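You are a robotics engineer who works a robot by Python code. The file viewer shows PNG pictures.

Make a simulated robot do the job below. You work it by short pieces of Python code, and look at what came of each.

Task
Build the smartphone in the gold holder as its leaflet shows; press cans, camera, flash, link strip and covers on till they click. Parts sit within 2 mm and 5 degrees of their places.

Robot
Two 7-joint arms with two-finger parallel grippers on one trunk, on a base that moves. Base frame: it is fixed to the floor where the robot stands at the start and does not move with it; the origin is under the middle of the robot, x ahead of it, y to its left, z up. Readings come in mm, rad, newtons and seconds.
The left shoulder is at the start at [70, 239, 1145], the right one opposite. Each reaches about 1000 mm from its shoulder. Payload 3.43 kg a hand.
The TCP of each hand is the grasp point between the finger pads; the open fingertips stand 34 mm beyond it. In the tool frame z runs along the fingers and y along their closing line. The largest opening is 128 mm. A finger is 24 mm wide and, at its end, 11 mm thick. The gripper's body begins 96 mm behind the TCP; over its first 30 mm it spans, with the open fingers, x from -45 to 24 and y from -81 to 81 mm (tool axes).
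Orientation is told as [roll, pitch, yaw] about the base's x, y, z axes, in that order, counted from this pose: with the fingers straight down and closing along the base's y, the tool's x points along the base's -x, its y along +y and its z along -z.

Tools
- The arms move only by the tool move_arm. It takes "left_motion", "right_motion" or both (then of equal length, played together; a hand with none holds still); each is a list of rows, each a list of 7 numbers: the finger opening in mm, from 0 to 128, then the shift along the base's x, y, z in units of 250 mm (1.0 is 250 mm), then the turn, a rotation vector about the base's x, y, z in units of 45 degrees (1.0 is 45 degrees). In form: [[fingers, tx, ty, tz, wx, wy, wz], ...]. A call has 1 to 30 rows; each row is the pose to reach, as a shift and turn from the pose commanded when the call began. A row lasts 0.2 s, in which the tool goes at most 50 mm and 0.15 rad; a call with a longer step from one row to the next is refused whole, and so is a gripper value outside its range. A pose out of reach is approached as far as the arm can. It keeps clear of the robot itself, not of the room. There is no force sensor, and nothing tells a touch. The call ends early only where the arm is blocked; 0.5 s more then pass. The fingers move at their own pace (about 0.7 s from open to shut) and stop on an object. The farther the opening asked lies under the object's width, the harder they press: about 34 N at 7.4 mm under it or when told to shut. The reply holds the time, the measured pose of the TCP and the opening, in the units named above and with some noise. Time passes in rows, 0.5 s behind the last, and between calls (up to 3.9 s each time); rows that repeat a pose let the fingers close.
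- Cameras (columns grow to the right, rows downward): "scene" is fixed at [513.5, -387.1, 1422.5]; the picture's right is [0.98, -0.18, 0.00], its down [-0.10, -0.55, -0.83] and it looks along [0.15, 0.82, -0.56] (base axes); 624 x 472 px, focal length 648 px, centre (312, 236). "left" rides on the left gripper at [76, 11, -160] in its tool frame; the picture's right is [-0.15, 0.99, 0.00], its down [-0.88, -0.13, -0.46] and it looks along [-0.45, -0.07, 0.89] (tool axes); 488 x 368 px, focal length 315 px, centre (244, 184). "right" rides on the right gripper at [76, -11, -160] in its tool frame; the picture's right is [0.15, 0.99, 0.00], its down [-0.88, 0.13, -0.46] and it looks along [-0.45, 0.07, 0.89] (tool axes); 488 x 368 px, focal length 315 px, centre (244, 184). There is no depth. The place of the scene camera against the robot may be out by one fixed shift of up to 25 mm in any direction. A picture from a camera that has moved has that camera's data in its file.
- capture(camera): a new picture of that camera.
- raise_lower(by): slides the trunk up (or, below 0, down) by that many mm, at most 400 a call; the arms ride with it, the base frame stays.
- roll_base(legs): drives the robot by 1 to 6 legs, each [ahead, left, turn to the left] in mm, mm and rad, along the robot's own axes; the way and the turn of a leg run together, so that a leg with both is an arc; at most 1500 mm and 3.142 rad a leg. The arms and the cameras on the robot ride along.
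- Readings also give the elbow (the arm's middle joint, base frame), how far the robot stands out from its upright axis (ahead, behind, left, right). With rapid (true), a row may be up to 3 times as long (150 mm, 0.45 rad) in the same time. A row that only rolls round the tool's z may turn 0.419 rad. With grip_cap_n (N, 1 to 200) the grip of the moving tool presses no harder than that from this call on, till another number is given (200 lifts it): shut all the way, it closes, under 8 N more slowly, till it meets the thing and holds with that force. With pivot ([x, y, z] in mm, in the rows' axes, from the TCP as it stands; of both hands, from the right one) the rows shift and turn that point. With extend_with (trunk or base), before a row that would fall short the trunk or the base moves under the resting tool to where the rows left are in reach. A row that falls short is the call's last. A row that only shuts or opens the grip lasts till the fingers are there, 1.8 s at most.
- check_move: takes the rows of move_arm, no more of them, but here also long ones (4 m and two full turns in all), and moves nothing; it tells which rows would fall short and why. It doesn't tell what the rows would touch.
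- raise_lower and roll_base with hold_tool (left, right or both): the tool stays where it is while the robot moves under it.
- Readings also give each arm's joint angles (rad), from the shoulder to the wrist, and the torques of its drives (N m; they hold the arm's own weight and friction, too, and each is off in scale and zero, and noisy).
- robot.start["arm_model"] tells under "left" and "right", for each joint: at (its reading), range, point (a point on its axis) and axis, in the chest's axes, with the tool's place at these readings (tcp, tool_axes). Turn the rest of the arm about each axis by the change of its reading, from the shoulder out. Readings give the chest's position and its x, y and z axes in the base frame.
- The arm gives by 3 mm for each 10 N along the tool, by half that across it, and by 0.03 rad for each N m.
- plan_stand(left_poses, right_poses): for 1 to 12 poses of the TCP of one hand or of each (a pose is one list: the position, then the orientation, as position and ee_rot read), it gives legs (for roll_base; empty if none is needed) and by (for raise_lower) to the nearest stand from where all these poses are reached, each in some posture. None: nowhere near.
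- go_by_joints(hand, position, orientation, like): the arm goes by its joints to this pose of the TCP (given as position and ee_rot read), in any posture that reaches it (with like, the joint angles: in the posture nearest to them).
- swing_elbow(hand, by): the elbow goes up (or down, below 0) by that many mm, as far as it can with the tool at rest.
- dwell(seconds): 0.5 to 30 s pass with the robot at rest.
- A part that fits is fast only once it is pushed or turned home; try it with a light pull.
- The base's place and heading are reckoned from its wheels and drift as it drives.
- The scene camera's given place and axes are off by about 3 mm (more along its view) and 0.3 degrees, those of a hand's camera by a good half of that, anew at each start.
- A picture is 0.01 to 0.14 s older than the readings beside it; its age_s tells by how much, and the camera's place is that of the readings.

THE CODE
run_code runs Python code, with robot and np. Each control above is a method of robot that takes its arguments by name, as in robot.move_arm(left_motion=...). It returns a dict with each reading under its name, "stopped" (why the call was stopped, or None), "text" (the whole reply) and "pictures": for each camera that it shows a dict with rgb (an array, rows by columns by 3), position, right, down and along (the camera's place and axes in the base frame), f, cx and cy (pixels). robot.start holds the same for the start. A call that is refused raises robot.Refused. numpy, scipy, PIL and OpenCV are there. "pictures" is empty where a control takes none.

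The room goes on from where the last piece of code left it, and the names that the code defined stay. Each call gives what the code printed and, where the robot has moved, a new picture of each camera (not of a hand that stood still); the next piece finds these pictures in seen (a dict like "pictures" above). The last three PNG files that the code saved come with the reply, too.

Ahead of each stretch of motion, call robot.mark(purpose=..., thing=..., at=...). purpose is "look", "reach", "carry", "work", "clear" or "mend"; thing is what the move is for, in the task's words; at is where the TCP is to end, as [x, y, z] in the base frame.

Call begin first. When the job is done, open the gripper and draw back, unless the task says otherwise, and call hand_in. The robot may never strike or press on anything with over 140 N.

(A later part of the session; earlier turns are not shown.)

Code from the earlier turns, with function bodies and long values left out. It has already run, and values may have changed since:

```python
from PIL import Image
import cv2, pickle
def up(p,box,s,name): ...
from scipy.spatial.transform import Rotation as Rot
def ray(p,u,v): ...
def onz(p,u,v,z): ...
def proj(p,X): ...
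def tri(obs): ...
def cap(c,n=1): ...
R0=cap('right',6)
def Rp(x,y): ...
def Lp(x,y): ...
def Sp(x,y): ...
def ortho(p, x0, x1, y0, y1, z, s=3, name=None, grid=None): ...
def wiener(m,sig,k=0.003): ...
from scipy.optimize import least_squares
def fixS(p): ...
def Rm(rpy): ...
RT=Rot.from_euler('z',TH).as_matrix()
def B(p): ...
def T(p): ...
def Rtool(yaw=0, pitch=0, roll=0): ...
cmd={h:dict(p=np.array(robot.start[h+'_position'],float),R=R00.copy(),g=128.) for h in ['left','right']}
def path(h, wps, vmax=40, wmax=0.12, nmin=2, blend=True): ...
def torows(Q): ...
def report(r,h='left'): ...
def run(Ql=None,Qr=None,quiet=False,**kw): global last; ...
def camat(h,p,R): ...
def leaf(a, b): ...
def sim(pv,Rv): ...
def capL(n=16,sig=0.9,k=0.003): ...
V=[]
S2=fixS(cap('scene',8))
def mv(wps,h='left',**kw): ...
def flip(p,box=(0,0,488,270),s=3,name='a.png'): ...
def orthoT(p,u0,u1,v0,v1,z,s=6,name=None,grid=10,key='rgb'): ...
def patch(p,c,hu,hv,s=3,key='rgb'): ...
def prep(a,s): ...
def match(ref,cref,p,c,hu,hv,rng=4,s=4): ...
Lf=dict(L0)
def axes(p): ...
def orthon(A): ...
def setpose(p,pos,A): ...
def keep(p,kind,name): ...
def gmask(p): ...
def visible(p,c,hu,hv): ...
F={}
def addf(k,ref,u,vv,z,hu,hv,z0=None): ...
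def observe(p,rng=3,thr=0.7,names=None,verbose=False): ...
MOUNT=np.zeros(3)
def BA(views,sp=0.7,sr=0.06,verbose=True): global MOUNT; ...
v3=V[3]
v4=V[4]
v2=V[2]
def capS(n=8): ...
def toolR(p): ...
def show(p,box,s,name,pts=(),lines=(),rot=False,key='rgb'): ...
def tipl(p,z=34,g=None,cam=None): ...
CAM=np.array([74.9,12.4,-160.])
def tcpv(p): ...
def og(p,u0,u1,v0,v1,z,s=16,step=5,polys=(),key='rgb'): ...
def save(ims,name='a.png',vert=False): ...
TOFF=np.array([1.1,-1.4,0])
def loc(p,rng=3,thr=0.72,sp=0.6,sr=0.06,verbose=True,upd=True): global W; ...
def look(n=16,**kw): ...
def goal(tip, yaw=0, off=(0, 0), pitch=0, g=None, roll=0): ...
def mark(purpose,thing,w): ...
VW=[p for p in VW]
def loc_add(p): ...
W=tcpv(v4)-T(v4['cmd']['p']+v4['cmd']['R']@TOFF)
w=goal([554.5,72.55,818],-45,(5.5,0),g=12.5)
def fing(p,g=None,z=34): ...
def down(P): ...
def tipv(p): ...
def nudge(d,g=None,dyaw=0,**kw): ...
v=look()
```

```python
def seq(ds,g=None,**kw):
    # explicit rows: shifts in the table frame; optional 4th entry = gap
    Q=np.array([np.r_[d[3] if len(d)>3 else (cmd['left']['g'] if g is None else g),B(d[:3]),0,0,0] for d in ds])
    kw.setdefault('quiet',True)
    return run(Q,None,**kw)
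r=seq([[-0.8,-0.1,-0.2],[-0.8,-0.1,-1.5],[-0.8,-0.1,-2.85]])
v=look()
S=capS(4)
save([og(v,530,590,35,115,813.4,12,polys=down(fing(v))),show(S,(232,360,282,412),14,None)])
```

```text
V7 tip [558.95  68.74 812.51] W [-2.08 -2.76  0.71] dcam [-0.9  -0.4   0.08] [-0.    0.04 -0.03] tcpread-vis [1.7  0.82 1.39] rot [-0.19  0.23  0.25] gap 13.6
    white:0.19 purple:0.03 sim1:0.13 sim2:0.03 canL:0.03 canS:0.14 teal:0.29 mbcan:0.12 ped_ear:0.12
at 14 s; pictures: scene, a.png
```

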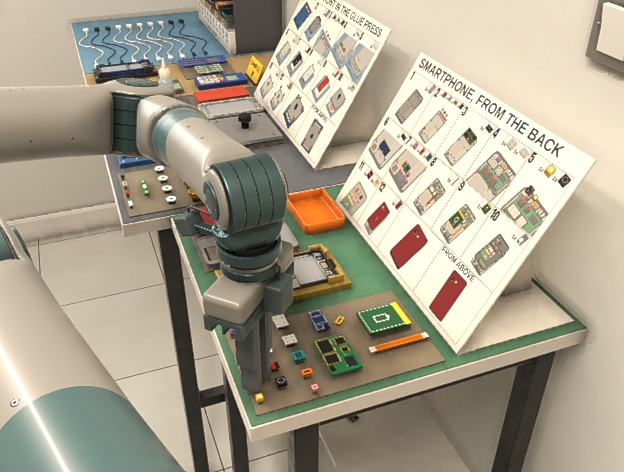

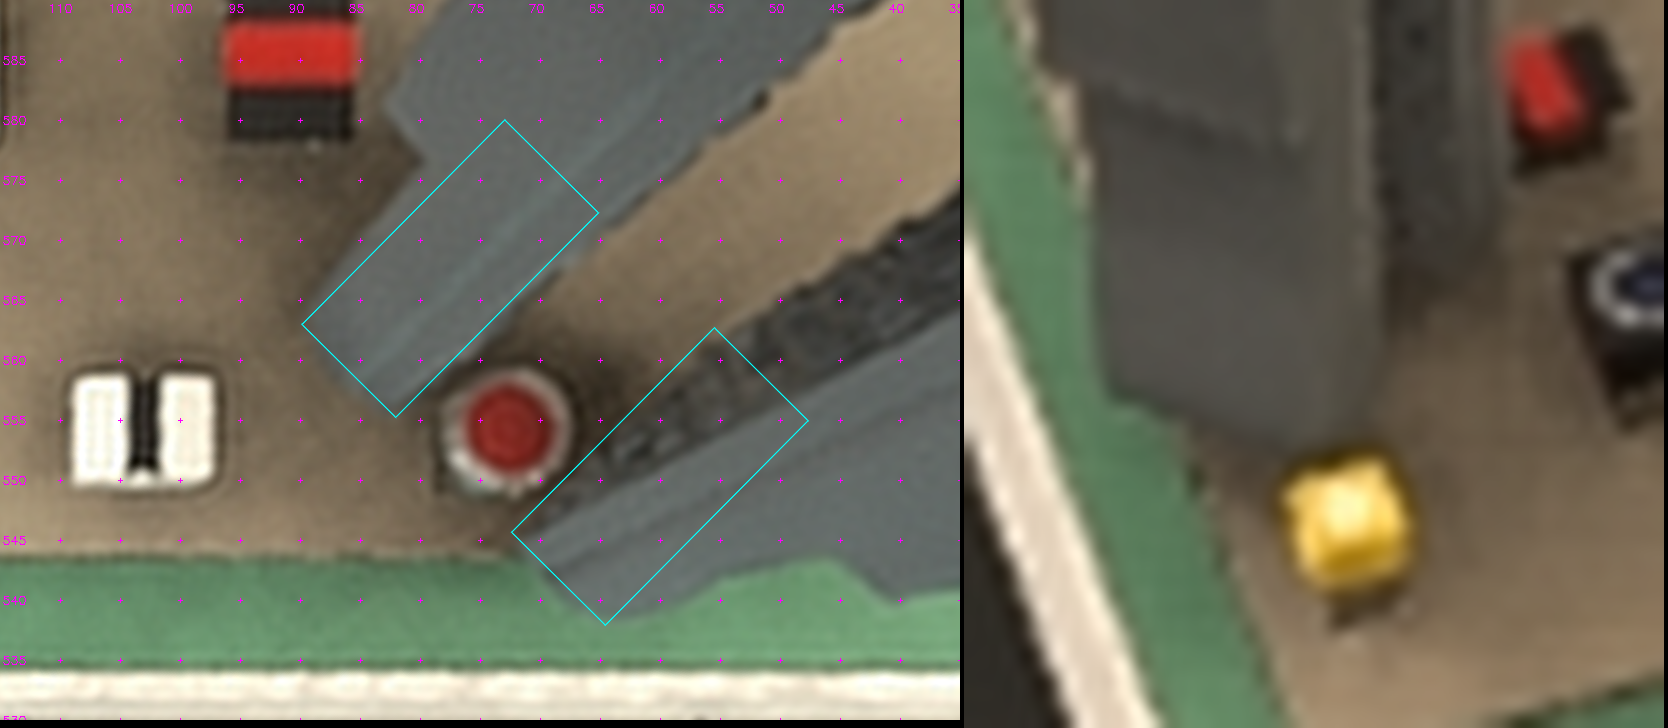

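```python
AM=robot.start['arm_model']['left']
def fk(q,rd,jac=False):
    R=np.eye(3);t=np.zeros(3);ax=[];pt=[]
    for i in range(7):
        a=np.array(AM['axis'][i]);a/=np.linalg.norm(a);p=np.array(AM['point'][i])
        ax.append(R@a);pt.append(R@p+t)
        Ri=Rot.from_rotvec(a*(q[i]-AM['at'][i])).as_matrix()
        t=t+R@(p-Ri@p);R=R@Ri
    C=np.array(rd['chest axes']).T;c=np.array(rd['chest position'])
    P=R@np.array(AM['tcp'])+t;Rt=R@np.array(AM['tool_axes']).T
    if jac: 
        tip=P+Rt@np.array([0,0,34.])
        return np.array([np.r_[T(C@np.cross(a,tip-p)),T(C@a)] for a,p in zip(ax,pt)]).T
    return C@P+c,C@Rt
for p in V[2:]:
    rd=p['rd'];P,R=fk(rd['left_joint angles'],rd)
    print(p['name'],rd['left_joint angles'],rd['left_joint torques'],rd['chest position'],rd['chest axes'][2])
    print('    fk-vis',T(P)-tcpv(p),'read-vis',T(p['tcp'])-tcpv(p),'cam-vis',-T(p['d'][:3]),'cmd-vis',T(p['cmd']['p'])-tcpv(p))
print(fk(rd['left_joint angles'],rd,True))
```

```text
V2 [1.332, 0.981, -1.194, 1.522, 1.239, -1.504, 0.681] [23.72, 3.75, 10.83, 1.83, -0.25, 0.23, -0.06] [4.0, 2.6, 1143.3] [0.004, 0.0013, 1.0]
    fk-vis [-1.88  0.94  4.15] read-vis [ 1.17 -0.33  0.98] cam-vis [-0.12  0.15 -0.01] cmd-vis [ 3.42  2.57 -0.32]
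V3 [1.283, 0.869, -1.22, 1.796, 1.414, -1.735, 1.065] [23.81, 2.49, 11.31, 2.04, -0.07, -0.2, -0.09] [4.5, 0.7, 1144.7] [0.0041, 0.001, 1.0]
    fk-vis [-1.67 -1.34  3.22] read-vis [1.89 0.19 1.06] cam-vis [-0.3  -0.03  0.45] cmd-vis [ 3.43  3.16 -1.44]
V4 [1.25, 0.677, -1.269, 2.033, 1.384, -1.765, 1.485] [23.38, 0.8, 10.68, 2.8, 0.0, -0.13, -0.02] [4.4, 0.3, 1144.7] [0.004, 0.0006, 1.0]
    fk-vis [-1.12 -0.61  3.16] read-vis [1.39 0.47 1.14] cam-vis [-0.17 -0.16 -0.52] cmd-vis [ 4.24  3.12 -0.76]
V5 [1.264, 0.672, -1.318, 2.0, 1.379, -1.719, 0.688] [23.29, 1.09, 10.54, 2.6, -0.11, -0.14, -0.01] [3.8, 0.6, 1144.3] [0.0041, 0.0005, 1.0]
    fk-vis [-1.58  0.23  2.1 ] read-vis [2.66 1.63 0.61] cam-vis [ 0.75  0.43 -0.89] cmd-vis [4.45 2.49 0.15]
V6 [1.26, 0.674, -1.318, 1.997, 1.374, -1.716, 0.682] [23.45, 0.9, 10.31, 2.69, -0.17, -0.11, -0.05] [3.8, 0.6, 1144.3] [0.0041, 0.0005, 1.0]
    fk-vis [-1.56 -0.34  2.82] read-vis [2.08 0.38 1.05] cam-vis [1.21 0.3  0.13] cmd-vis [3.63 2.28 0.4 ]
V7 [1.257, 0.672, -1.319, 1.998, 1.37, -1.714, 0.684] [23.29, 0.76, 10.22, 2.42, -0.17, -0.03, -0.08] [3.8, 0.6, 1144.3] [0.0041, 0.0005, 1.0]
    fk-vis [-1.23 -0.75  2.94] read-vis [1.7  0.82 1.39] cam-vis [ 0.9   0.4  -0.08] cmd-vis [ 3.84  2.97 -0.71]
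[[ 323.79  164.71  194.09 -282.09 -265.76   28.9     0.03]
 [ -60.63  523.98 -171.   -107.24  -28.59 -268.45    0.02]
 [ 466.17  -20.91  342.07   71.82    0.46    0.62   -0.  ]
 [  -0.18    0.3    -0.85   -0.18   -0.11   -0.99    0.  ]
 [  -0.98   -0.06   -0.48   -0.16    0.98   -0.11    0.  ]
 [  -0.      0.95    0.24   -0.97   -0.15    0.      1.  ]]
at 14 s; pictures: none, as the robot has not moved
```

```python
r=seq([[0,0.2,-1.0,12.5],[0,0.2,-1.0,0]],grip_cap_n=12)
v=look()
S=capS(4)
save([og(v,530,590,35,115,813.4,12,polys=down(fing(v))),show(S,(232,360,282,412),14,None)])
print(r['t'],r['left_joint torques'])
```

```text
V8 tip [558.61  69.14 811.12] W [-2.56 -2.68  0.32] dcam [-0.03 -0.79  1.51] [-0.03 -0.03  0.01] tcpread-vis [2.48 0.48 0.08] rot [-0.   -0.01 -0.2 ] gap 9.1
    white:0.32 purple:0.12 sim1:0.18 sim2:0.05 canL:0.07 canS:0.12 teal:0.27 mbcan:0.05 mbcam:0.05 ped_ear:0.06
15.0 [23.2, 0.88, 10.78, 2.41, 0.0, -0.04, -0.04]
at 15 s; pictures: scene, left, a.png
```

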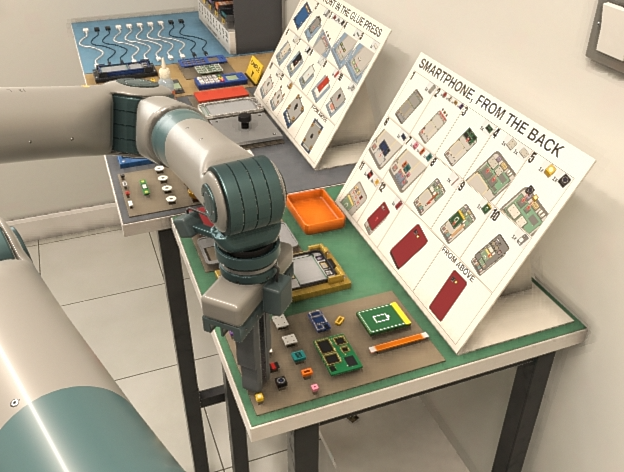

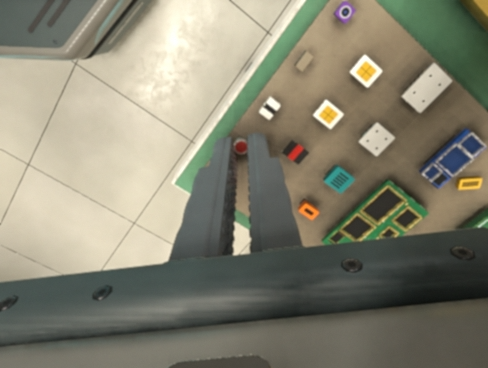

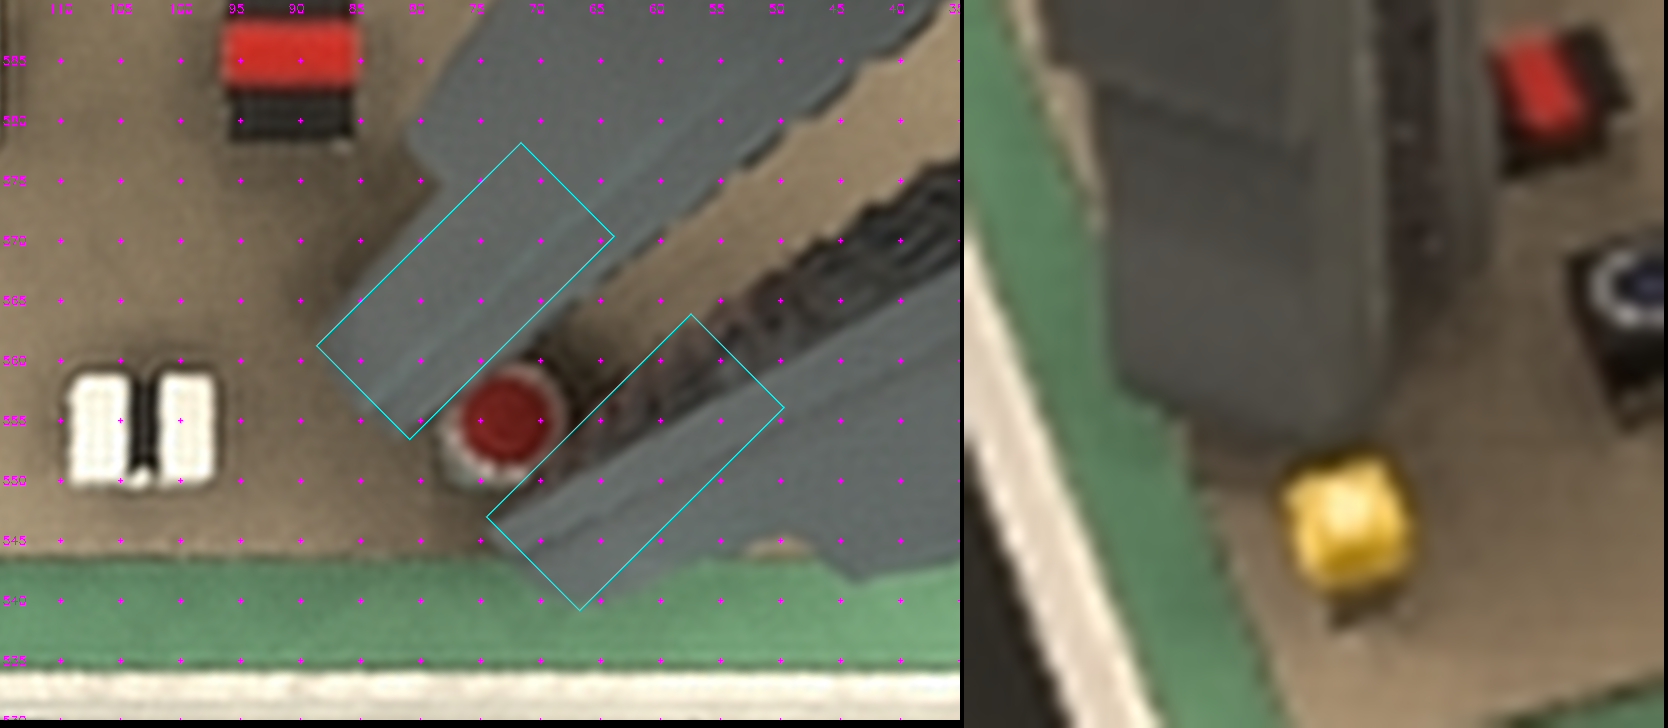

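```python
def blob(p,c,z,fn,h=6,s=8):
    im,_=patch(p,(c[0],c[1],z),h,h,s);w_=fn(im);w_=np.clip((w_-0.3*w_.max())/(0.4*w_.max()),0,1)
    ii,jj=np.indices(w_.shape);return np.array([c[0]+h-(w_*ii).sum()/w_.sum()/s,c[1]+h-(w_*jj).sum()/w_.sum()/s,z])
redness=lambda im:(im[...,0]-im[...,1])/(im.sum(-1)+30)
print([blob(q,(554.8,72.7),813.55,redness) for q in V[3:]])
H={}
def held(p,X,yaw=0,name=''):
    # X: top centre of the part in the table frame, as seen in p
    H.clear();H.update(pc=axes(p).T@(B(X)-p['position']),Rc=axes(p).T@RT@Rot.from_euler('z',yaw,degrees=True).as_matrix(),ref=p,X=np.array(X),name=name)
    H['off']=toolR(p).T@(B(X)-B(tcpv(p)));print('in hand at',H['off'])
def partv(p):
    X=T(p['position']+axes(p)@H['pc']);e=Rot.from_matrix(RT.T@axes(p)@H['Rc']).as_euler('xyz',degrees=True);return X,e
def pgoal(X,yaw=0,pitch=0,g=None,roll=0):
    R=Rtool(yaw,pitch,roll);return (B(np.array(X,float)-W)-R@(H['off']+TOFF),R,cmd['left']['g'] if g is None else g)
held(v,blob(v,(555,72.8),813.55,redness),name='motor')
F['motor']['alive']=False
def carry(w,clear=836,thing='',lift=None,**kw):
    # rise straight, cross over with the fingertips above 'clear', come down straight
    c=cmd['left'];p0=c['p'];zc=clear+34-W[2]
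    d=w[0]-p0;d[2]=0;L=np.linalg.norm(d);e=d/L;k=min(25,L/3)
    a=p0.copy();a[2]=max(p0[2]+0.5,zc-12) 
    a2=p0+e*k;a2[2]=max(zc,p0[2])
    b2=w[0]-e*k;b2[2]=max(zc,w[0][2])
    sl=lambda t:Rot.from_rotvec(t*Rot.from_matrix(w[1]@c['R'].T).as_rotvec()).as_matrix()@c['R']
    P=[];G0=c['g']
    n=60;pts_=[]
    # quadratic-corner path
    def bez(A,Bq,C,m=12): return [(1-t)**2*A+2*t*(1-t)*Bq+t*t*C for t in np.linspace(0,1,m)]
    top0=p0.copy();top0[2]=a2[2];top1=w[0].copy();top1[2]=b2[2]
    st=p0+np.array([0,0,min(lift or 8,max(0,top0[2]-p0[2])*0.6)])
    en=w[0]+np.array([0,0,max(0,top1[2]-w[0][2])*0.25])
    pts_=np.array([p0]+bez(st,top0,a2)+bez(b2,top1,en)+[w[0]])
    seg=np.linalg.norm(np.diff(pts_,axis=0),axis=1)+1e-6;s=np.r_[0,np.cumsum(seg)]
    ang=np.linalg.norm(Rot.from_matrix(w[1]@c['R'].T).as_rotvec())
    n=int(np.ceil(max(s[-1]*1.9/44,ang*1.9/0.14,6)))+1
    n=min(n,30)
    while True:
        t=np.arange(1,n+1)/n;m_=10*t**3-15*t**4+6*t**5;m_=0.75*m_+0.25*(3*t**2-2*t**3)
        Pp=np.stack([np.interp(m_*s[-1],s,pts_[:,k_]) for k_ in range(3)],1)
        fr=np.clip((m_*s[-1]-s[1])/(s[-1]-s[1]),0,1)
        rv=Rot.from_matrix(w[1]@c['R'].T).as_rotvec()
        Q=np.c_[np.where(fr>0.1,w[2],G0),Pp-p0,fr[:,None]*rv]
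        D=np.diff(np.vstack([np.zeros(7),Q]),axis=0)
        if n>=30 or (np.linalg.norm(D[:,1:4],axis=1).max()<48 and np.linalg.norm(D[:,4:],axis=1).max()<0.147): break
        n+=1
    return Q
w=pgoal([597.8,288.6,827],-45)
Q=carry(w,842);print(np.c_[Q[:,0],Q[:,1:4]@RT])
mark('carry','vibration motor',w)
r=run(Q)
v=look()
print(partv(v))
save([og(v,570,630,255,320,813.7,14,polys=down(fing(v)))])
```

```text
[array([554.45,  72.54, 813.55]), array([554.37,  72.51, 813.55]), array([554.29,  72.62, 813.55]), array([554.24,  72.57, 813.55]), array([554.22,  72.59, 813.55]), array([554.91,  72.81, 813.55])]
in hand at [ 5.21 -0.04 31.57]
[[  0.     0.     0.     2.21]
 [  0.     0.03   0.17  11.4 ]
 [  0.     1.64   8.24  26.76]
 [  0.     6.69  33.66  30.88]
 [  0.    13.19  66.32  30.88]
 [  0.    20.38 102.5   30.88]
 [  0.    27.57 138.69  30.88]
 [  0.    34.07 171.35  30.88]
 [  0.    39.27 197.5   30.61]
 [  0.    42.48 213.64  24.35]
 [  0.    42.91 215.8   15.66]
 [  0.    42.91 215.8   13.45]]
left t 17.8 T [605.49 286.15 859.5 ] err [-0.35 -1.68  1.25] roterr(deg) [ 0.    0.08 -0.05] gap 9.1 stopped None
V9 tip [602.92 286.06 825.11] W [-1.16 -1.54  0.86] dcam [ 0.06 -0.78 -0.76] [-0.04  0.02  0.03] tcpread-vis [2.58 0.07 0.39] rot [-0.05 -0.02 -0.12] gap 9.1
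    purple:0.06 screwR:1.53 sdpk:0.04 simpk:0.29 flhole:0.20 matNL:0.37 pk_mb1:0.06
(array([599.07, 289.71, 827.51]), array([-0.05,  0.03,  0.1 ]))
at 18 s; pictures: scene, left, a.png
```

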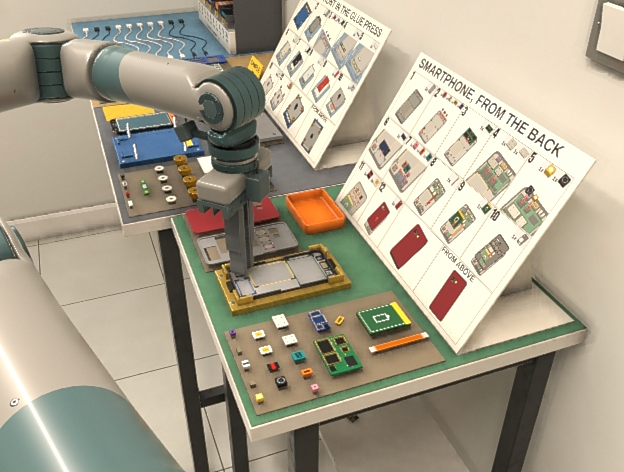

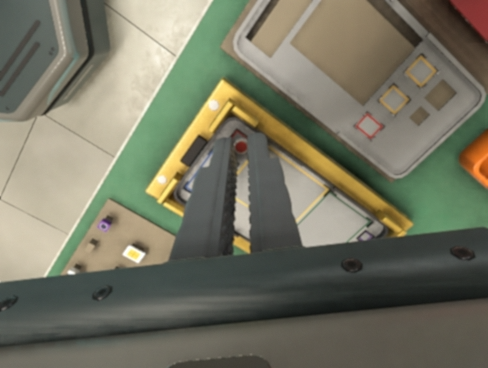

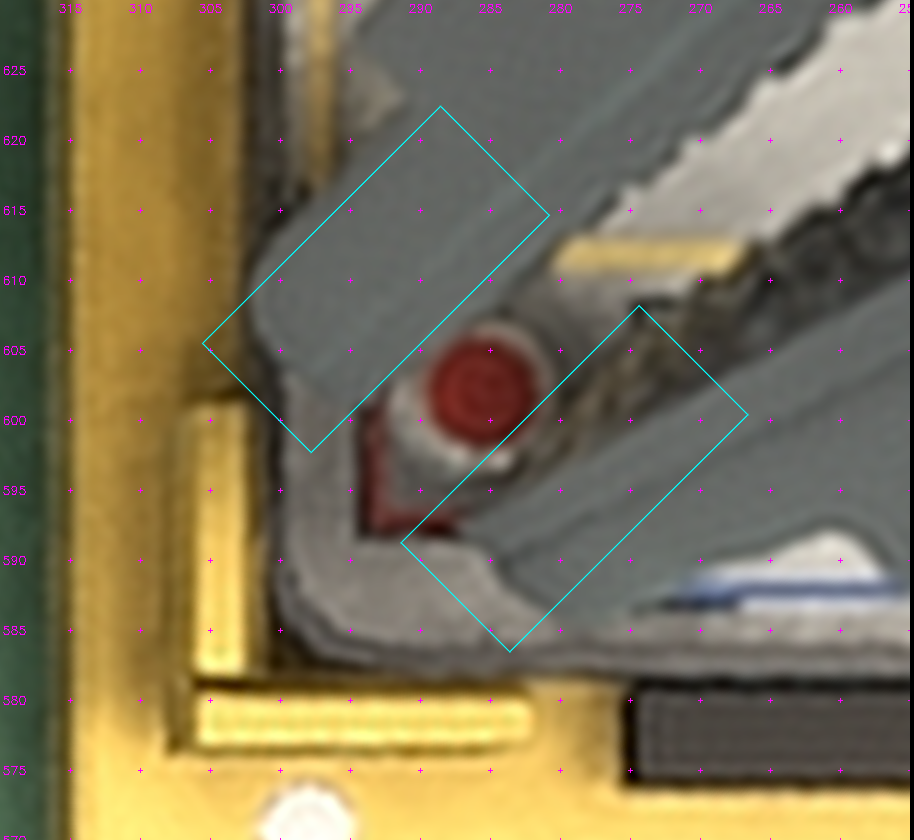

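```python
v9=v
save([og(v9,540,760,200,480,810,5,step=20)],'a.png')
save([og(v3,585,612,275,302,813.7,28),og(v9,585,612,275,302,813.7,28)],'b.png')
print(blob(v9,partv(v9)[0][:2],partv(v9)[0][2],redness,4.5))
```

```text
[599.02 289.76 827.51]
at 18 s; pictures: a.png, b.png
```

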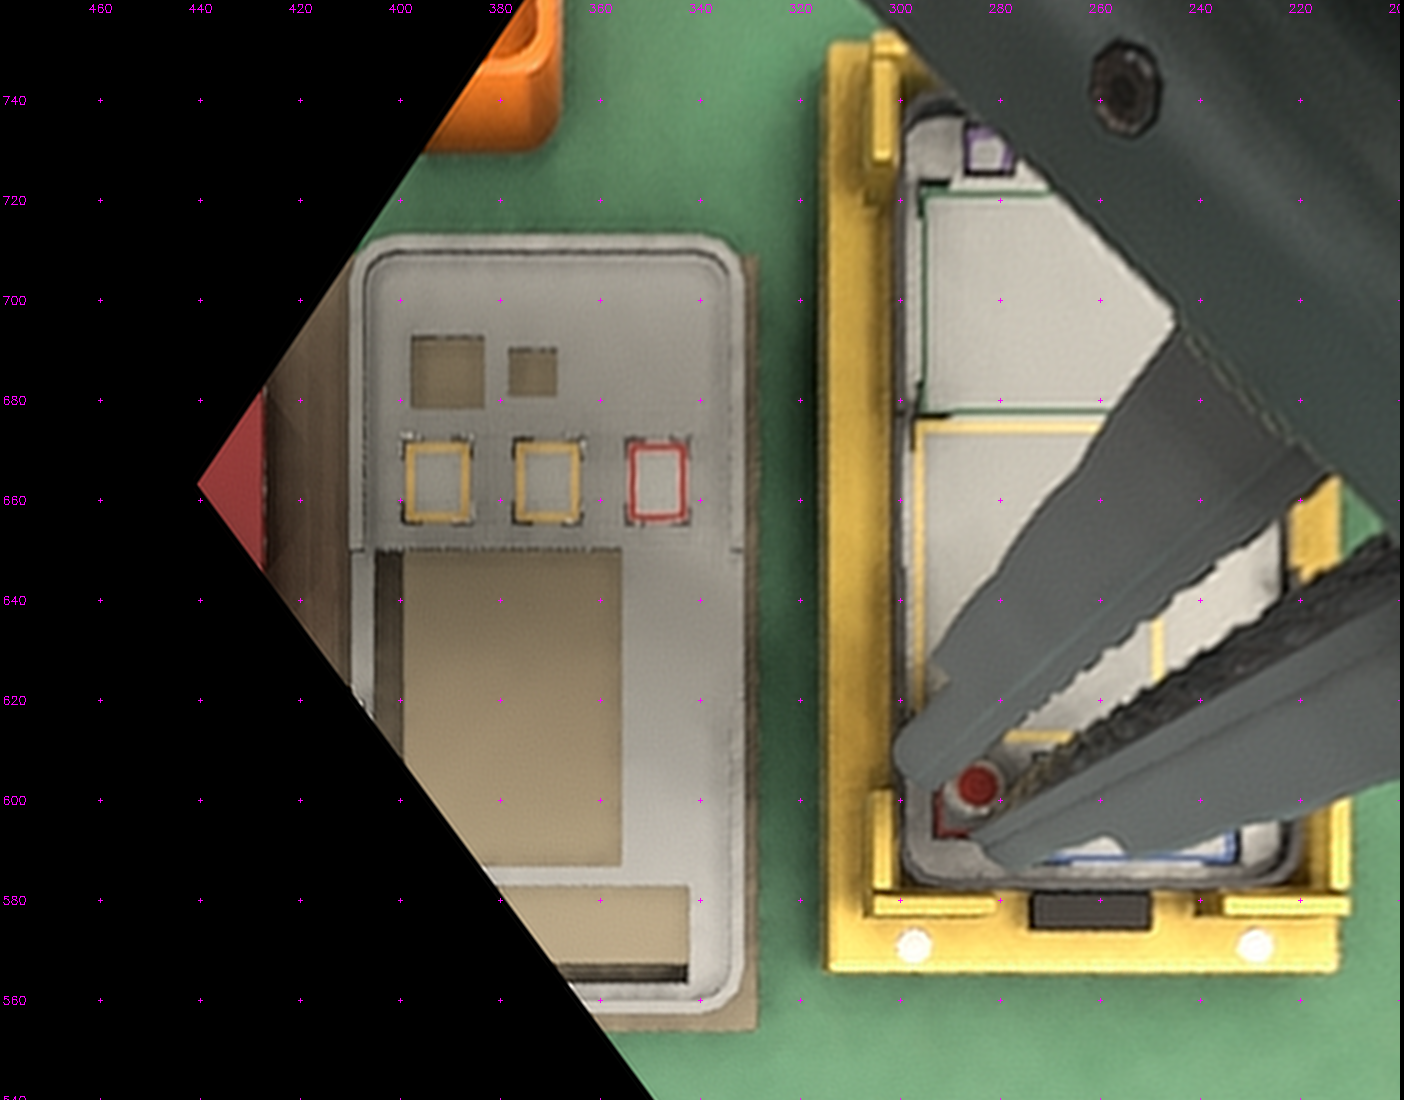

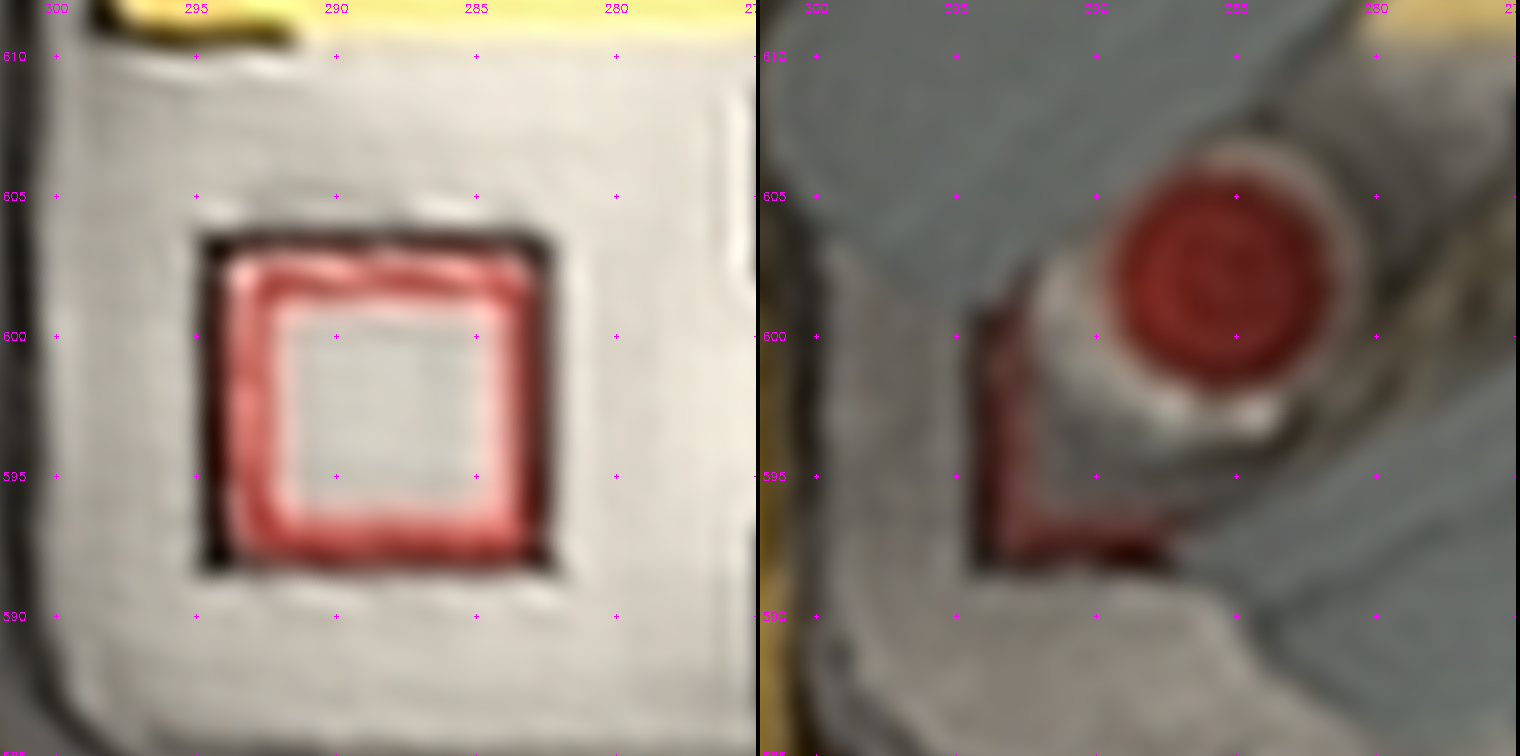

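```python
for k,(u,vv,z,hu,hv) in {'screwL':(571,297.3,809.5,4,4),'clampN_L':(575.5,273,813.5,3,3),'clampN_R':(575.5,251,813.5,3,3),'holdNL':(566.5,314,808.7,3,3),'simpk2':(663.5,392.5,810,9,7),'simpk1':(663.5,370.5,810,9,7),'sdpk1':(663.5,348.5,810,9,7),'camhole':(685.5,390.5,810,8,8),'holdFL':(751,314,808.7,3,3)}.items(): addf(k,v9,u,vv,z,hu,hv,810)
for k in ['screwR']:
    del F[k]
    for p in VW:p['obs'].pop(k,None)
addf('screwR',v9,571,229,809.5,4,4,810)
new=['screwL','screwR','clampN_L','clampN_R','holdNL','simpk2','simpk1','sdpk1','camhole','holdFL']
for it in range(2):
    for p in VW: observe(p,2.5,0.72,names=new)
    observe(v9,2.5,0.7)
    BA(VW,verbose=it==1)
for k,f_ in F.items(): print(k,f_['X'],[p['name'] for p in VW if k in p['obs']])
print(blob(v3,(597.6,288.3),813.7,redness,8),blob(Lf,(597.6,288.3),813.7,redness,8),blob(S2,(597.6,288.3),813.7,redness,8))
held(V[8],blob(V[8],(555,72.8),F['motor']['X'][2],redness),name='motor')
print(partv(v9),tipv(v9))
```

```text
mount [ 0.08 -0.05 -0.07]
L0 30 rms 0.12 [-0.57  0.01  0.2 ] [ 0.01  0.02 -0.05]
R0 15 rms 0.16 [-1.03  0.55 -2.04] [ 0.08  0.06 -0.01]
S 34 rms 0.10 [-0.92 11.16 -9.52] [-0.08 -0.29  0.01]
V2 6 rms 0.05 [0.35 0.16 0.28] [ 0.01 -0.02  0.  ]
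V3 33 rms 0.05 [ 0.6   0.22 -0.65] [-0.   -0.   -0.06]
V4 9 rms 0.06 [0.58 0.31 0.19] [ 0.01 -0.01  0.05]
V5 10 rms 0.04 [-0.33 -0.04  0.61] [-0.   -0.   -0.02]
V6 10 rms 0.06 [-0.77  0.07 -0.44] [0.   0.04 0.06]
V7 9 rms 0.05 [-0.45 -0.03 -0.26] [ 0.01  0.02 -0.04]
V8 10 rms 0.05 [ 0.44 -0.42  1.28] [-0.02 -0.03  0.02]
V9 16 rms 0.18 [ 0.27 -0.4  -0.85] [-0.01  0.01  0.04]
motor [555.34  73.06 813.49] ['L0', 'R0', 'S', 'V3', 'V4']
white [555.34 104.13 813.25] ['L0', 'S', 'V3', 'V5', 'V6', 'V7', 'V8']
purple [555.37 167.79 813.42] ['L0', 'S', 'V3', 'V4', 'V5', 'V6', 'V7', 'V8', 'V9']
sim1 [587.83 154.02 809.85] ['S', 'V3', 'V4', 'V5', 'V6', 'V7', 'V8']
sim2 [587.85 121.81 809.77] ['L0', 'S', 'V3', 'V5', 'V6', 'V7', 'V8']
sd [587.98  89.6  808.26] ['L0', 'R0', 'S', 'V3']
cam [587.98  58.61 814.8 ] ['R0', 'S', 'V3']
canL [623.81 168.86 810.97] ['S', 'V3', 'V4', 'V5', 'V6', 'V7', 'V8']
canS [623.81 128.83 810.9 ] ['S', 'V3', 'V5', 'V6', 'V7', 'V8']
teal [623.73  93.47 813.4 ] ['V3', 'V5', 'V6', 'V7', 'V8']
orange [623.71  62.59 813.52] ['R0', 'S', 'V3', 'V4']
pink [623.73  34.93 813.43] ['L0', 'R0', 'S', 'V3']
mbchip [684.03  61.14 811.77] ['R0', 'S', 'V3']
mbcan [662.79  97.4  812.41] ['R0', 'S', 'V3', 'V5', 'V6', 'V7', 'V8']
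mbcam [685.69  99.91 812.37] ['R0', 'S', 'V3', 'V5', 'V6', 'V8']
pk_motor [598.5  288.84 813.51] ['L0', 'R0', 'S', 'V3']
pk_sub1 [606.85 271.22 813.99] ['L0', 'R0', 'S', 'V3']
pk_sub2 [606.94 237.58 813.63] ['S', 'V3', 'V4']
pk_sub3 [591.12 271.33 813.74] ['L0', 'R0', 'S', 'V3']
pk_bat [613.82 251.46 813.73] ['L0', 'V3']
pk_bat2 [674.02 250.43 813.94] ['L0', 'S', 'V3']
pk_bat3 [614.08 295.49 812.35] ['L0', 'V3']
pk_bat4 [675.33 294.05 813.18] ['L0', 'S', 'V3']
sdpk [664.83 346.74 809.64] ['L0', 'S', 'V3', 'V9']
simpk [664.83 366.89 809.57] ['L0', 'V3', 'V9']
flhole [688.98 368.7  809.83] ['L0', 'S', 'V3', 'V9']
stripEnd [722.51  71.63 810.84] ['S', 'V3']
matNL [546.07 183.83 801.5 ] ['L0', 'S', 'V4', 'V9']
matNR [546.52  27.65 801.33] ['R0', 'S', 'V4']
ped_ear [555.97 135.87 808.24] ['S', 'V4', 'V5', 'V6', 'V7', 'V8']
pk_purple [728.85 283.45 813.79] ['L0', 'S', 'V2']
pk_ear [728.89 263.21 813.9 ] ['L0', 'S', 'V2']
pk_white [728.66 243.43 814.66] ['L0', 'V2']
pk_mb1 [719.2  294.79 813.78] ['L0', 'S', 'V2', 'V3', 'V9']
pk_mb2 [719.46 232.35 813.21] ['L0', 'S', 'V2']
screwL [571.61 297.51 809.5 ] ['V9']
clampN_L [575.82 274.32 812.99] ['L0', 'R0', 'S', 'V3', 'V9']
clampN_R [575.99 253.18 812.41] ['L0', 'R0', 'S', 'V3', 'V9']
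holdNL [566.97 314.47 810.45] ['L0', 'R0', 'S', 'V9']
simpk2 [664.5  393.12 809.06] ['L0', 'V9']
simpk1 [664.54 371.02 809.01] ['L0', 'V9']
sdpk1 [664.26 348.89 809.65] ['L0', 'V3', 'V9']
camhole [685.96 390.92 810.14] ['L0', 'V9']
holdFL [751.88 314.46 809.84] ['L0', 'S', 'V2', 'V3', 'V9']
screwR [571.59 229.82 810.85] ['V3', 'V9']
[597.16 288.9  813.7 ] [598.81 287.9  813.7 ] [598.85 291.   813.7 ]
in hand at [ 4.93  0.11 31.4 ]
(array([599.62, 290.08, 827.57]), array([-0.03,  0.03,  0.11])) [603.13 286.44 825.02]
at 18 s; pictures: none, as the robot has not moved
```

```python
ANCH=['pk_sub1','pk_bat2','pk_mb1','sdpk','canL','purple','clampN_L','mbcan']
ANCH0=np.mean([F[k]['X'] for k in ANCH],0)
def BAg(views=None,**kw):
    views=views or VW;BA(views,**kw);s_=ANCH0-np.mean([F[k]['X'] for k in ANCH],0)
    for f_ in F.values(): f_['X']=f_['X']+s_
    for p in views: p['position']=p['position']+B(s_);p['d'][:3]+=B(s_)
def adj(p,X,dyaw=0,frac=0.35,n=None,g=None,part=True,**kw):
    # bring the held part (or the tip) to X: lateral error first, then the rest of the descent
    cur=partv(p)[0] if part else tipv(p);d=np.array(X,float)-cur
    tc=tcpv(p);dR=Rot.from_euler('z',dyaw,degrees=True).as_matrix()
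    dt=d+(dR-np.eye(3))@(tc-cur)
    n=n or int(np.clip(np.ceil(abs(d[2])/3)+1,2,6))
    Q=[]
    for i in range(1,n+1):
        t=i/n;a=min(1,t/frac) if n>2 else 1.;z=(3*t*t-2*t**3) if n>2 else (0.3,1)[i-1]
        Q.append(np.r_[cmd['left']['g'] if g is None else g,B([dt[0]*a,dt[1]*a,dt[2]*z]),0,0,np.radians(dyaw)*a])
    kw.setdefault('quiet',True)
    return run(np.array(Q),None,**kw)
def rect(c,hu,hv,yaw=0,z=None):
    R=Rot.from_euler('z',yaw,degrees=True).as_matrix()[:2,:2]
    P=np.array([[hu,hv],[hu,-hv],[-hu,-hv],[-hu,hv]])@R.T+np.array(c[:2])
    return P if z is None else np.c_[P,np.full(4,z)]
PK={'motor':np.array([598.25,288.65])}
r=adj(v9,[*PK['motor'],821.0],dyaw=-1)
v=look()
X,e=partv(v);print(X,e,blob(v,X[:2],X[2],redness,4.2))
save([og(v,578,618,270,312,813.7,22,polys=down(fing(v))+[(rect(PK['motor'],6,6),(0,255,0)),(rect(X,5,5),(255,255,0))])])
```

```text
V10 tip [600.45 284.44 818.58] W [-2.21 -1.68  0.91] dcam [ 1.09 -0.02  0.4 ] [-0.03 -0.02  0.04] tcpread-vis [2.11 0.6  1.42] rot [-0.05 -0.04 -0.15] gap 9.1
    purple:0.05 pk_bat4:0.21 sdpk:0.08 simpk:0.25 flhole:0.09 pk_mb1:0.13 screwL:0.02 clampN_L:0.14 holdNL:0.06 simpk2:0.18 simpk1:0.06 sdpk1:0.03 camhole:0.08 screwR:0.05
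[597.1  288.07 821.17] [-0.05 -0.02 -0.93] [597.08 288.14 821.17]
at 19 s; pictures: scene, left, a.png
```

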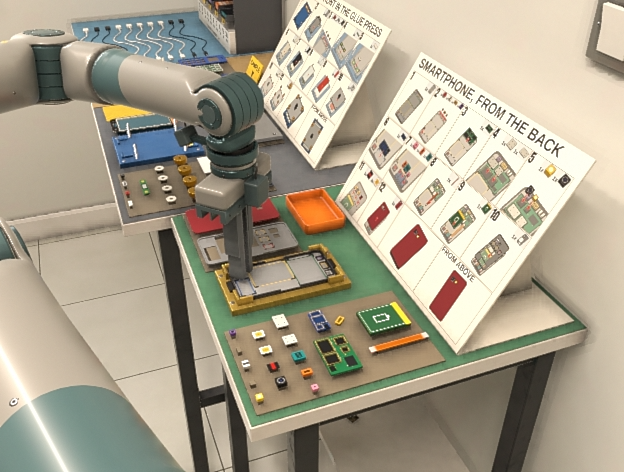

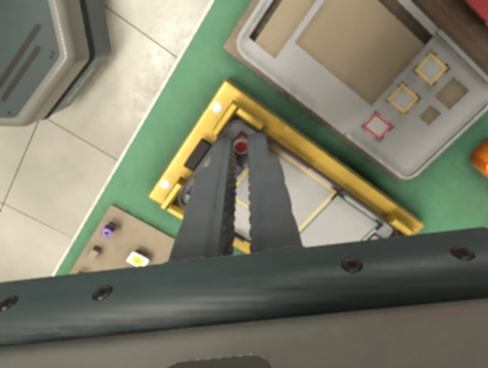

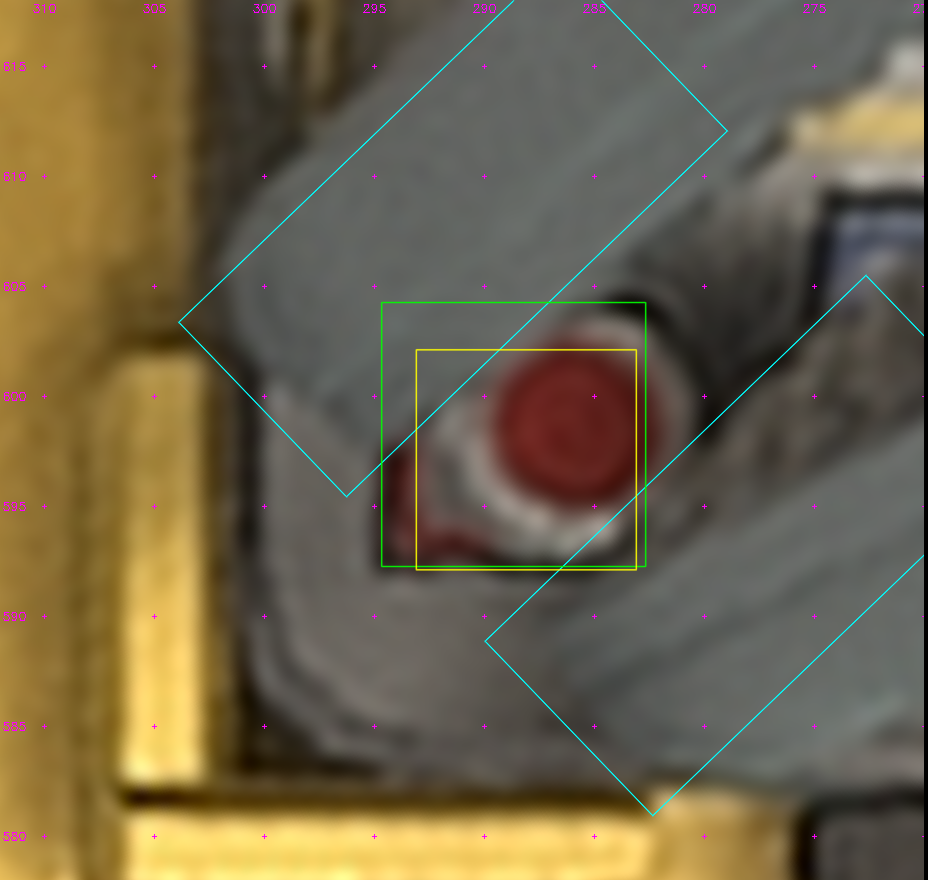

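```python
last=robot.dwell(seconds=1.0)
v=look(8)
print(partv(v),last['t'])
```

```text
V11 tip [600.42 284.4  818.53] W [-2.25 -1.74  0.86] dcam [ 1.   -0.11  0.35] [-0.02 -0.03  0.05] tcpread-vis [2.15 0.65 1.47] rot [-0.04 -0.05 -0.15] gap 9.1
    purple:0.02 pk_bat4:0.18 sdpk:0.09 simpk:0.18 flhole:0.08 matNL:0.22 pk_mb1:0.14 screwL:0.08 clampN_L:0.13 holdNL:0.11 simpk2:0.16 simpk1:0.04 sdpk1:0.04 camhole:0.06 screwR:0.04
(array([597.1 , 288.05, 821.12]), array([-0.04, -0.04, -0.91])) 20.0
at 20 s; pictures: scene
```

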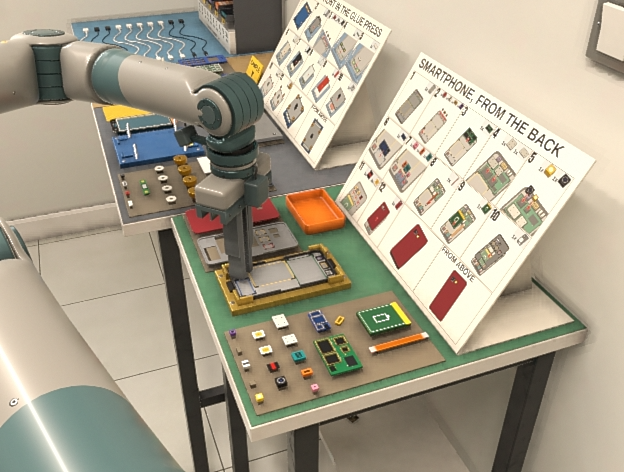

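```python
X,e=partv(v);d=np.array([*PK['motor'],820.2])-X;print(d)
d[:2]*=0.65
r=seq([d*[.6,.6,.3],d])
v=look()
X,e=partv(v);print(X,e,blob(v,X[:2],X[2],redness,4.2))
save([og(v,578,618,270,312,813.7,22,polys=down(fing(v))+[(rect(PK['motor'],6,6),(0,255,0)),(rect(X,5,5),(255,255,0))])])
```

```text
[ 1.15  0.6  -0.92]
V12 tip [600.44 284.46 818.55] W [-2.91 -2.05  1.8 ] dcam [ 1.05 -0.08  0.41] [-0.02 -0.03  0.04] tcpread-vis [2.09 0.67 1.45] rot [-0.07  0.05 -0.16] gap 9.1
    purple:0.02 pk_bat4:0.21 sdpk:0.03 simpk:0.13 flhole:0.13 pk_mb1:0.09 screwL:0.06 clampN_L:0.12 holdNL:0.08 simpk2:0.16 simpk1:0.05 sdpk1:0.04 camhole:0.12 screwR:0.02
[597.12 288.1  821.15] [-0.07  0.06 -0.93] [597.09 288.14 821.15]
at 21 s; pictures: scene, a.png
```

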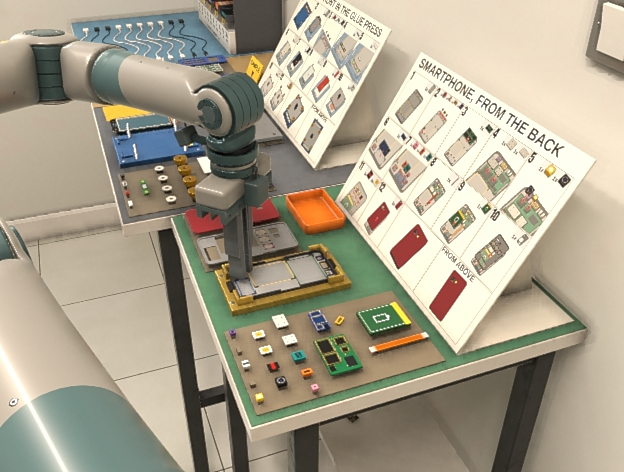

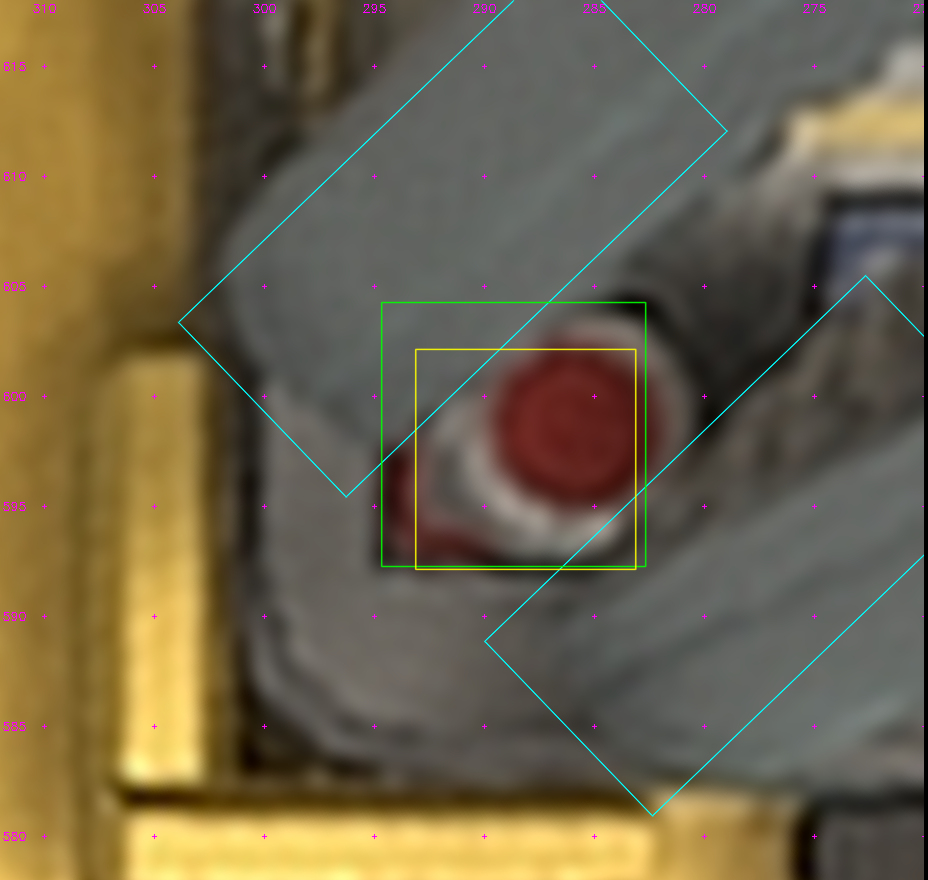

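```python
for p in V[4:]:
    rd=p['rd']
    print(p['name'],rd['t'],rd['left_joint angles'],rd['left_joint torques'],rd['left_position'],rd['left_ee_rot'],rd['chest position'],rd['left_elbow'])
print(fk(rd['left_joint angles'],rd,True))
print(last['text'])
```

```text
V4 9.6 [1.25, 0.677, -1.269, 2.033, 1.384, -1.765, 1.485] [23.38, 0.8, 10.68, 2.8, 0.0, -0.13, -0.02] [531.5, 173.1, 863.9] [0.0, 0.002, 0.185] [4.4, 0.3, 1144.7] [410.5, 481.2, 1041.7]
V5 12.1 [1.264, 0.672, -1.318, 2.0, 1.379, -1.719, 0.688] [23.29, 1.09, 10.54, 2.6, -0.11, -0.14, -0.01] [539.4, 170.9, 851.7] [-0.007, 0.002, -0.596] [3.8, 0.6, 1144.3] [408.1, 480.1, 1046.8]
V6 13.2 [1.26, 0.674, -1.318, 1.997, 1.374, -1.716, 0.682] [23.45, 0.9, 10.31, 2.69, -0.17, -0.11, -0.05] [540.0, 171.3, 849.3] [-0.007, 0.002, -0.596] [3.8, 0.6, 1144.3] [409.1, 482.4, 1045.8]
V7 14.2 [1.257, 0.672, -1.319, 1.998, 1.37, -1.714, 0.684] [23.29, 0.76, 10.22, 2.42, -0.17, -0.03, -0.08] [538.7, 170.7, 847.9] [-0.007, 0.002, -0.596] [3.8, 0.6, 1144.3] [412.0, 480.2, 1041.4]
V8 15.0 [1.255, 0.672, -1.323, 2.004, 1.361, -1.714, 0.682] [23.2, 0.88, 10.78, 2.41, 0.0, -0.04, -0.04] [539.0, 170.7, 845.2] [0.001, 0.001, -0.603] [3.8, 0.6, 1144.3] [412.0, 480.2, 1041.4]
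V9 17.8 [1.243, 1.108, -1.269, 1.93, 1.435, -1.625, 0.195] [18.59, 5.15, 10.61, 2.31, -0.2, -0.03, 0.01] [543.2, 391.7, 859.5] [-0.001, 0.001, -0.603] [4.0, 2.0, 1144.4] [281.6, 607.2, 1084.2]
V10 19.0 [1.23, 1.107, -1.272, 1.937, 1.426, -1.614, 0.185] [17.38, 5.48, 10.09, 1.87, -0.22, -0.12, -0.02] [540.5, 390.1, 854.0] [-0.004, 0.001, -0.619] [3.9, 1.8, 1144.5] [278.6, 606.2, 1082.4]
V11 20.0 [1.23, 1.107, -1.272, 1.937, 1.426, -1.614, 0.185] [17.5, 4.6, 9.48, 1.83, -0.09, -0.27, -0.04] [540.5, 390.1, 854.0] [-0.002, 0.001, -0.619] [3.8, 1.7, 1144.4] [278.6, 606.2, 1082.4]
V12 20.6 [1.23, 1.107, -1.272, 1.936, 1.428, -1.614, 0.182] [17.16, 4.95, 9.9, 0.74, -0.82, -0.04, -0.1] [540.5, 390.2, 854.0] [-0.004, 0.001, -0.619] [3.5, 1.6, 1144.5] [278.6, 606.2, 1082.4]
[[ 318.06  -38.06  250.46 -230.26 -225.03  148.98    0.03]
 [ -59.38  565.1  -114.46 -234.91 -148.85 -225.19    0.02]
 [ 467.53   50.25  355.28   49.31   -0.09    0.56    0.  ]
 [  -0.18    0.33   -0.58   -0.09   -0.55   -0.83   -0.  ]
 [  -0.98   -0.06   -0.8    -0.12    0.83   -0.55    0.  ]
 [  -0.      0.94    0.15   -0.99   -0.05   -0.      1.  ]]
t: 20.6
left_position: [540.5, 390.2, 854.0]
left_ee_rot: [-0.004, 0.001, -0.619]
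left_finger_gap: 9.1
left_joint angles: [1.23, 1.107, -1.272, 1.936, 1.428, -1.614, 0.182]
left_joint torques: [17.16, 4.95, 9.9, 0.74, -0.82, -0.04, -0.1]
left_elbow: [278.6, 606.2, 1082.4]
right_position: [350.5, -59.8, 938.2]
right_ee_rot: [-0.002, 0.002, 0.001]
right_finger_gap: 128.1
right_joint angles: [1.597, 0.384, -1.485, 2.454, -1.484, 1.614, -1.07]
right_joint torques: [22.76, 0.89, 7.65, -2.34, 0.01, 0.27, -0.03]
right_elbow: [476.9, -370.7, 1158.1]
left joints allow a turn about the tool's z of: [3.142, -2.793]
trunk travel left (down, up): [-625.0, 315.0]
robot x, y, heading: [2.1, -1.2, 0.001]
stands out: [598.0, 299.0, 689.0, 443.0]
chest position: [3.5, 1.6, 1144.5]
chest axes: [[1.0, 0.0, -0.0032], [0.0, 1.0, -0.0009], [0.0032, 0.0009, 1.0]]
at 21 s; pictures: none, as the robot has not moved
```

```python
import matplotlib; matplotlib.use('Agg'); import matplotlib.pyplot as plt
def prof(p,a,b,n,z,along,key='rgb'):
    # mean colour profile from a to b (table u,v), averaged over offsets 'along'
    t=np.linspace(0,1,n)[:,None];P=np.array(a)*(1-t)+np.array(b)*t
    X=np.array([np.c_[P+np.array(o),np.full(n,z)] for o in along])@RT.T
    uv=(proj(p,X)-0.5).astype(np.float32)
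    return cv2.remap(p[key].astype(np.float32),uv[...,0],uv[...,1],cv2.INTER_LANCZOS4).mean(0)
fig,ax=plt.subplots(2,2,figsize=(16,11))
for p in (v3,v9,V[10]):
    for j,(u0,u1) in enumerate([(626,643),(684,712)]):
        pr=prof(p,(0,294),(0,308),141,813.7,[(u,0) for u in np.arange(u0,u1,.5)])
        ax[0,j].plot(np.linspace(294,308,141),pr[:,2],label=p['name']+' slope %.2f'%((300-T(p['position'])[1])/(p['position'][2]-813.7)))
for p in (v3,v2):
    pr=prof(p,(730,0),(744,0),141,813.7,[(0,u) for u in np.arange(256,272,.5)])
    ax[1,0].plot(np.linspace(730,744,141),pr[:,2],label=p['name']+' slope %.2f'%((736-T(p['position'])[0])/(p['position'][2]-813.7)))
for p in (v3,v9,V[10]):
    pr=prof(p,(574,0),(588,0),141,813.7,[(0,u) for u in np.arange(256,268,.5)])
    ax[1,1].plot(np.linspace(574,588,141),pr[:,2],label=p['name']+' slope %.2f'%((582-T(p['position'])[0])/(p['position'][2]-813.7)))
for a in ax.ravel():a.legend();a.grid()
plt.tight_layout();plt.savefig('a.png',dpi=90);plt.close()
S=capS(8)
show(S,(212,262,282,322),18,'b.png',lines=tipl(v,cam=CAM));
```

```text
Traceback (most recent call last):
  File "code31", line 2, in <module>
    import matplotlib; matplotlib.use('Agg'); import matplotlib.pyplot as plt
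    ^^^^^^^^^^^^^^^^^
ModuleNotFoundError: No module named 'matplotlib'
at 21 s; pictures: none, as the robot has not moved
```

```python
def prof(p,a,b,n,z,along,key='rgb'):
    t=np.linspace(0,1,n)[:,None];P=np.array(a)*(1-t)+np.array(b)*t
    X=np.array([np.c_[P+np.array(o),np.full(n,z)] for o in along])@RT.T
    uv=(proj(p,X)-0.5).astype(np.float32)
    return cv2.remap(p[key].astype(np.float32),uv[...,0],uv[...,1],cv2.INTER_LANCZOS4).mean(0)
def plot(x0,x1,curves,w=800,h=380):
    im=np.full((h,w,3),255,np.uint8);cols=[(200,0,0),(0,140,0),(0,0,220),(160,0,160),(0,0,0)]
    for x in np.arange(np.ceil(x0),x1):
        c=int((x-x0)/(x1-x0)*w);cv2.line(im,(c,0),(c,h),(220,220,220));cv2.putText(im,'%d'%x,(c-12,h-4),0,0.4,(0,0,0))
    for i,(y,l) in enumerate(curves):
        P=np.c_[np.linspace(0,w,len(y)),h-20-y/255*(h-30)];cv2.polylines(im,[np.int32(P)],False,cols[i],1,cv2.LINE_AA);cv2.putText(im,l,(5,15+15*i),0,0.45,cols[i])
    return im
def sl(p,i,x): return ' slope %.2f'%((x-T(p['position'])[i])/(p['position'][2]-813.7))
A=[plot(294,308,[(prof(p,(0,294),(0,308),141,813.7,[(u,0) for u in np.arange(u0,u1,.5)])[:,1],p['name']+sl(p,1,300)) for p in (v3,v9,V[10])]) for u0,u1 in[(626,643),(684,712)]]
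A.append(plot(730,744,[(prof(p,(730,0),(744,0),141,813.7,[(0,u) for u in np.arange(274,279,.5)])[:,1],p['name']+sl(p,0,736)) for p in (v3,v2)]))
A.append(plot(574,588,[(prof(p,(574,0),(588,0),141,813.7,[(0,u) for u in np.arange(244,250,.5)])[:,1],p['name']+sl(p,0,582)) for p in (v3,v9,V[10])]))
Image.fromarray(np.vstack([np.hstack(A[:2]),np.hstack(A[2:])])).save('a.png')
S=capS(8)
show(S,(212,262,282,322),18,'b.png',lines=tipl(v,cam=CAM));
save([og(p,630,690,290,312,813.7,20) for p in (v3,v9,S2)],'c.png')
```

```text
at 21 s; pictures: a.png, b.png, c.png
```

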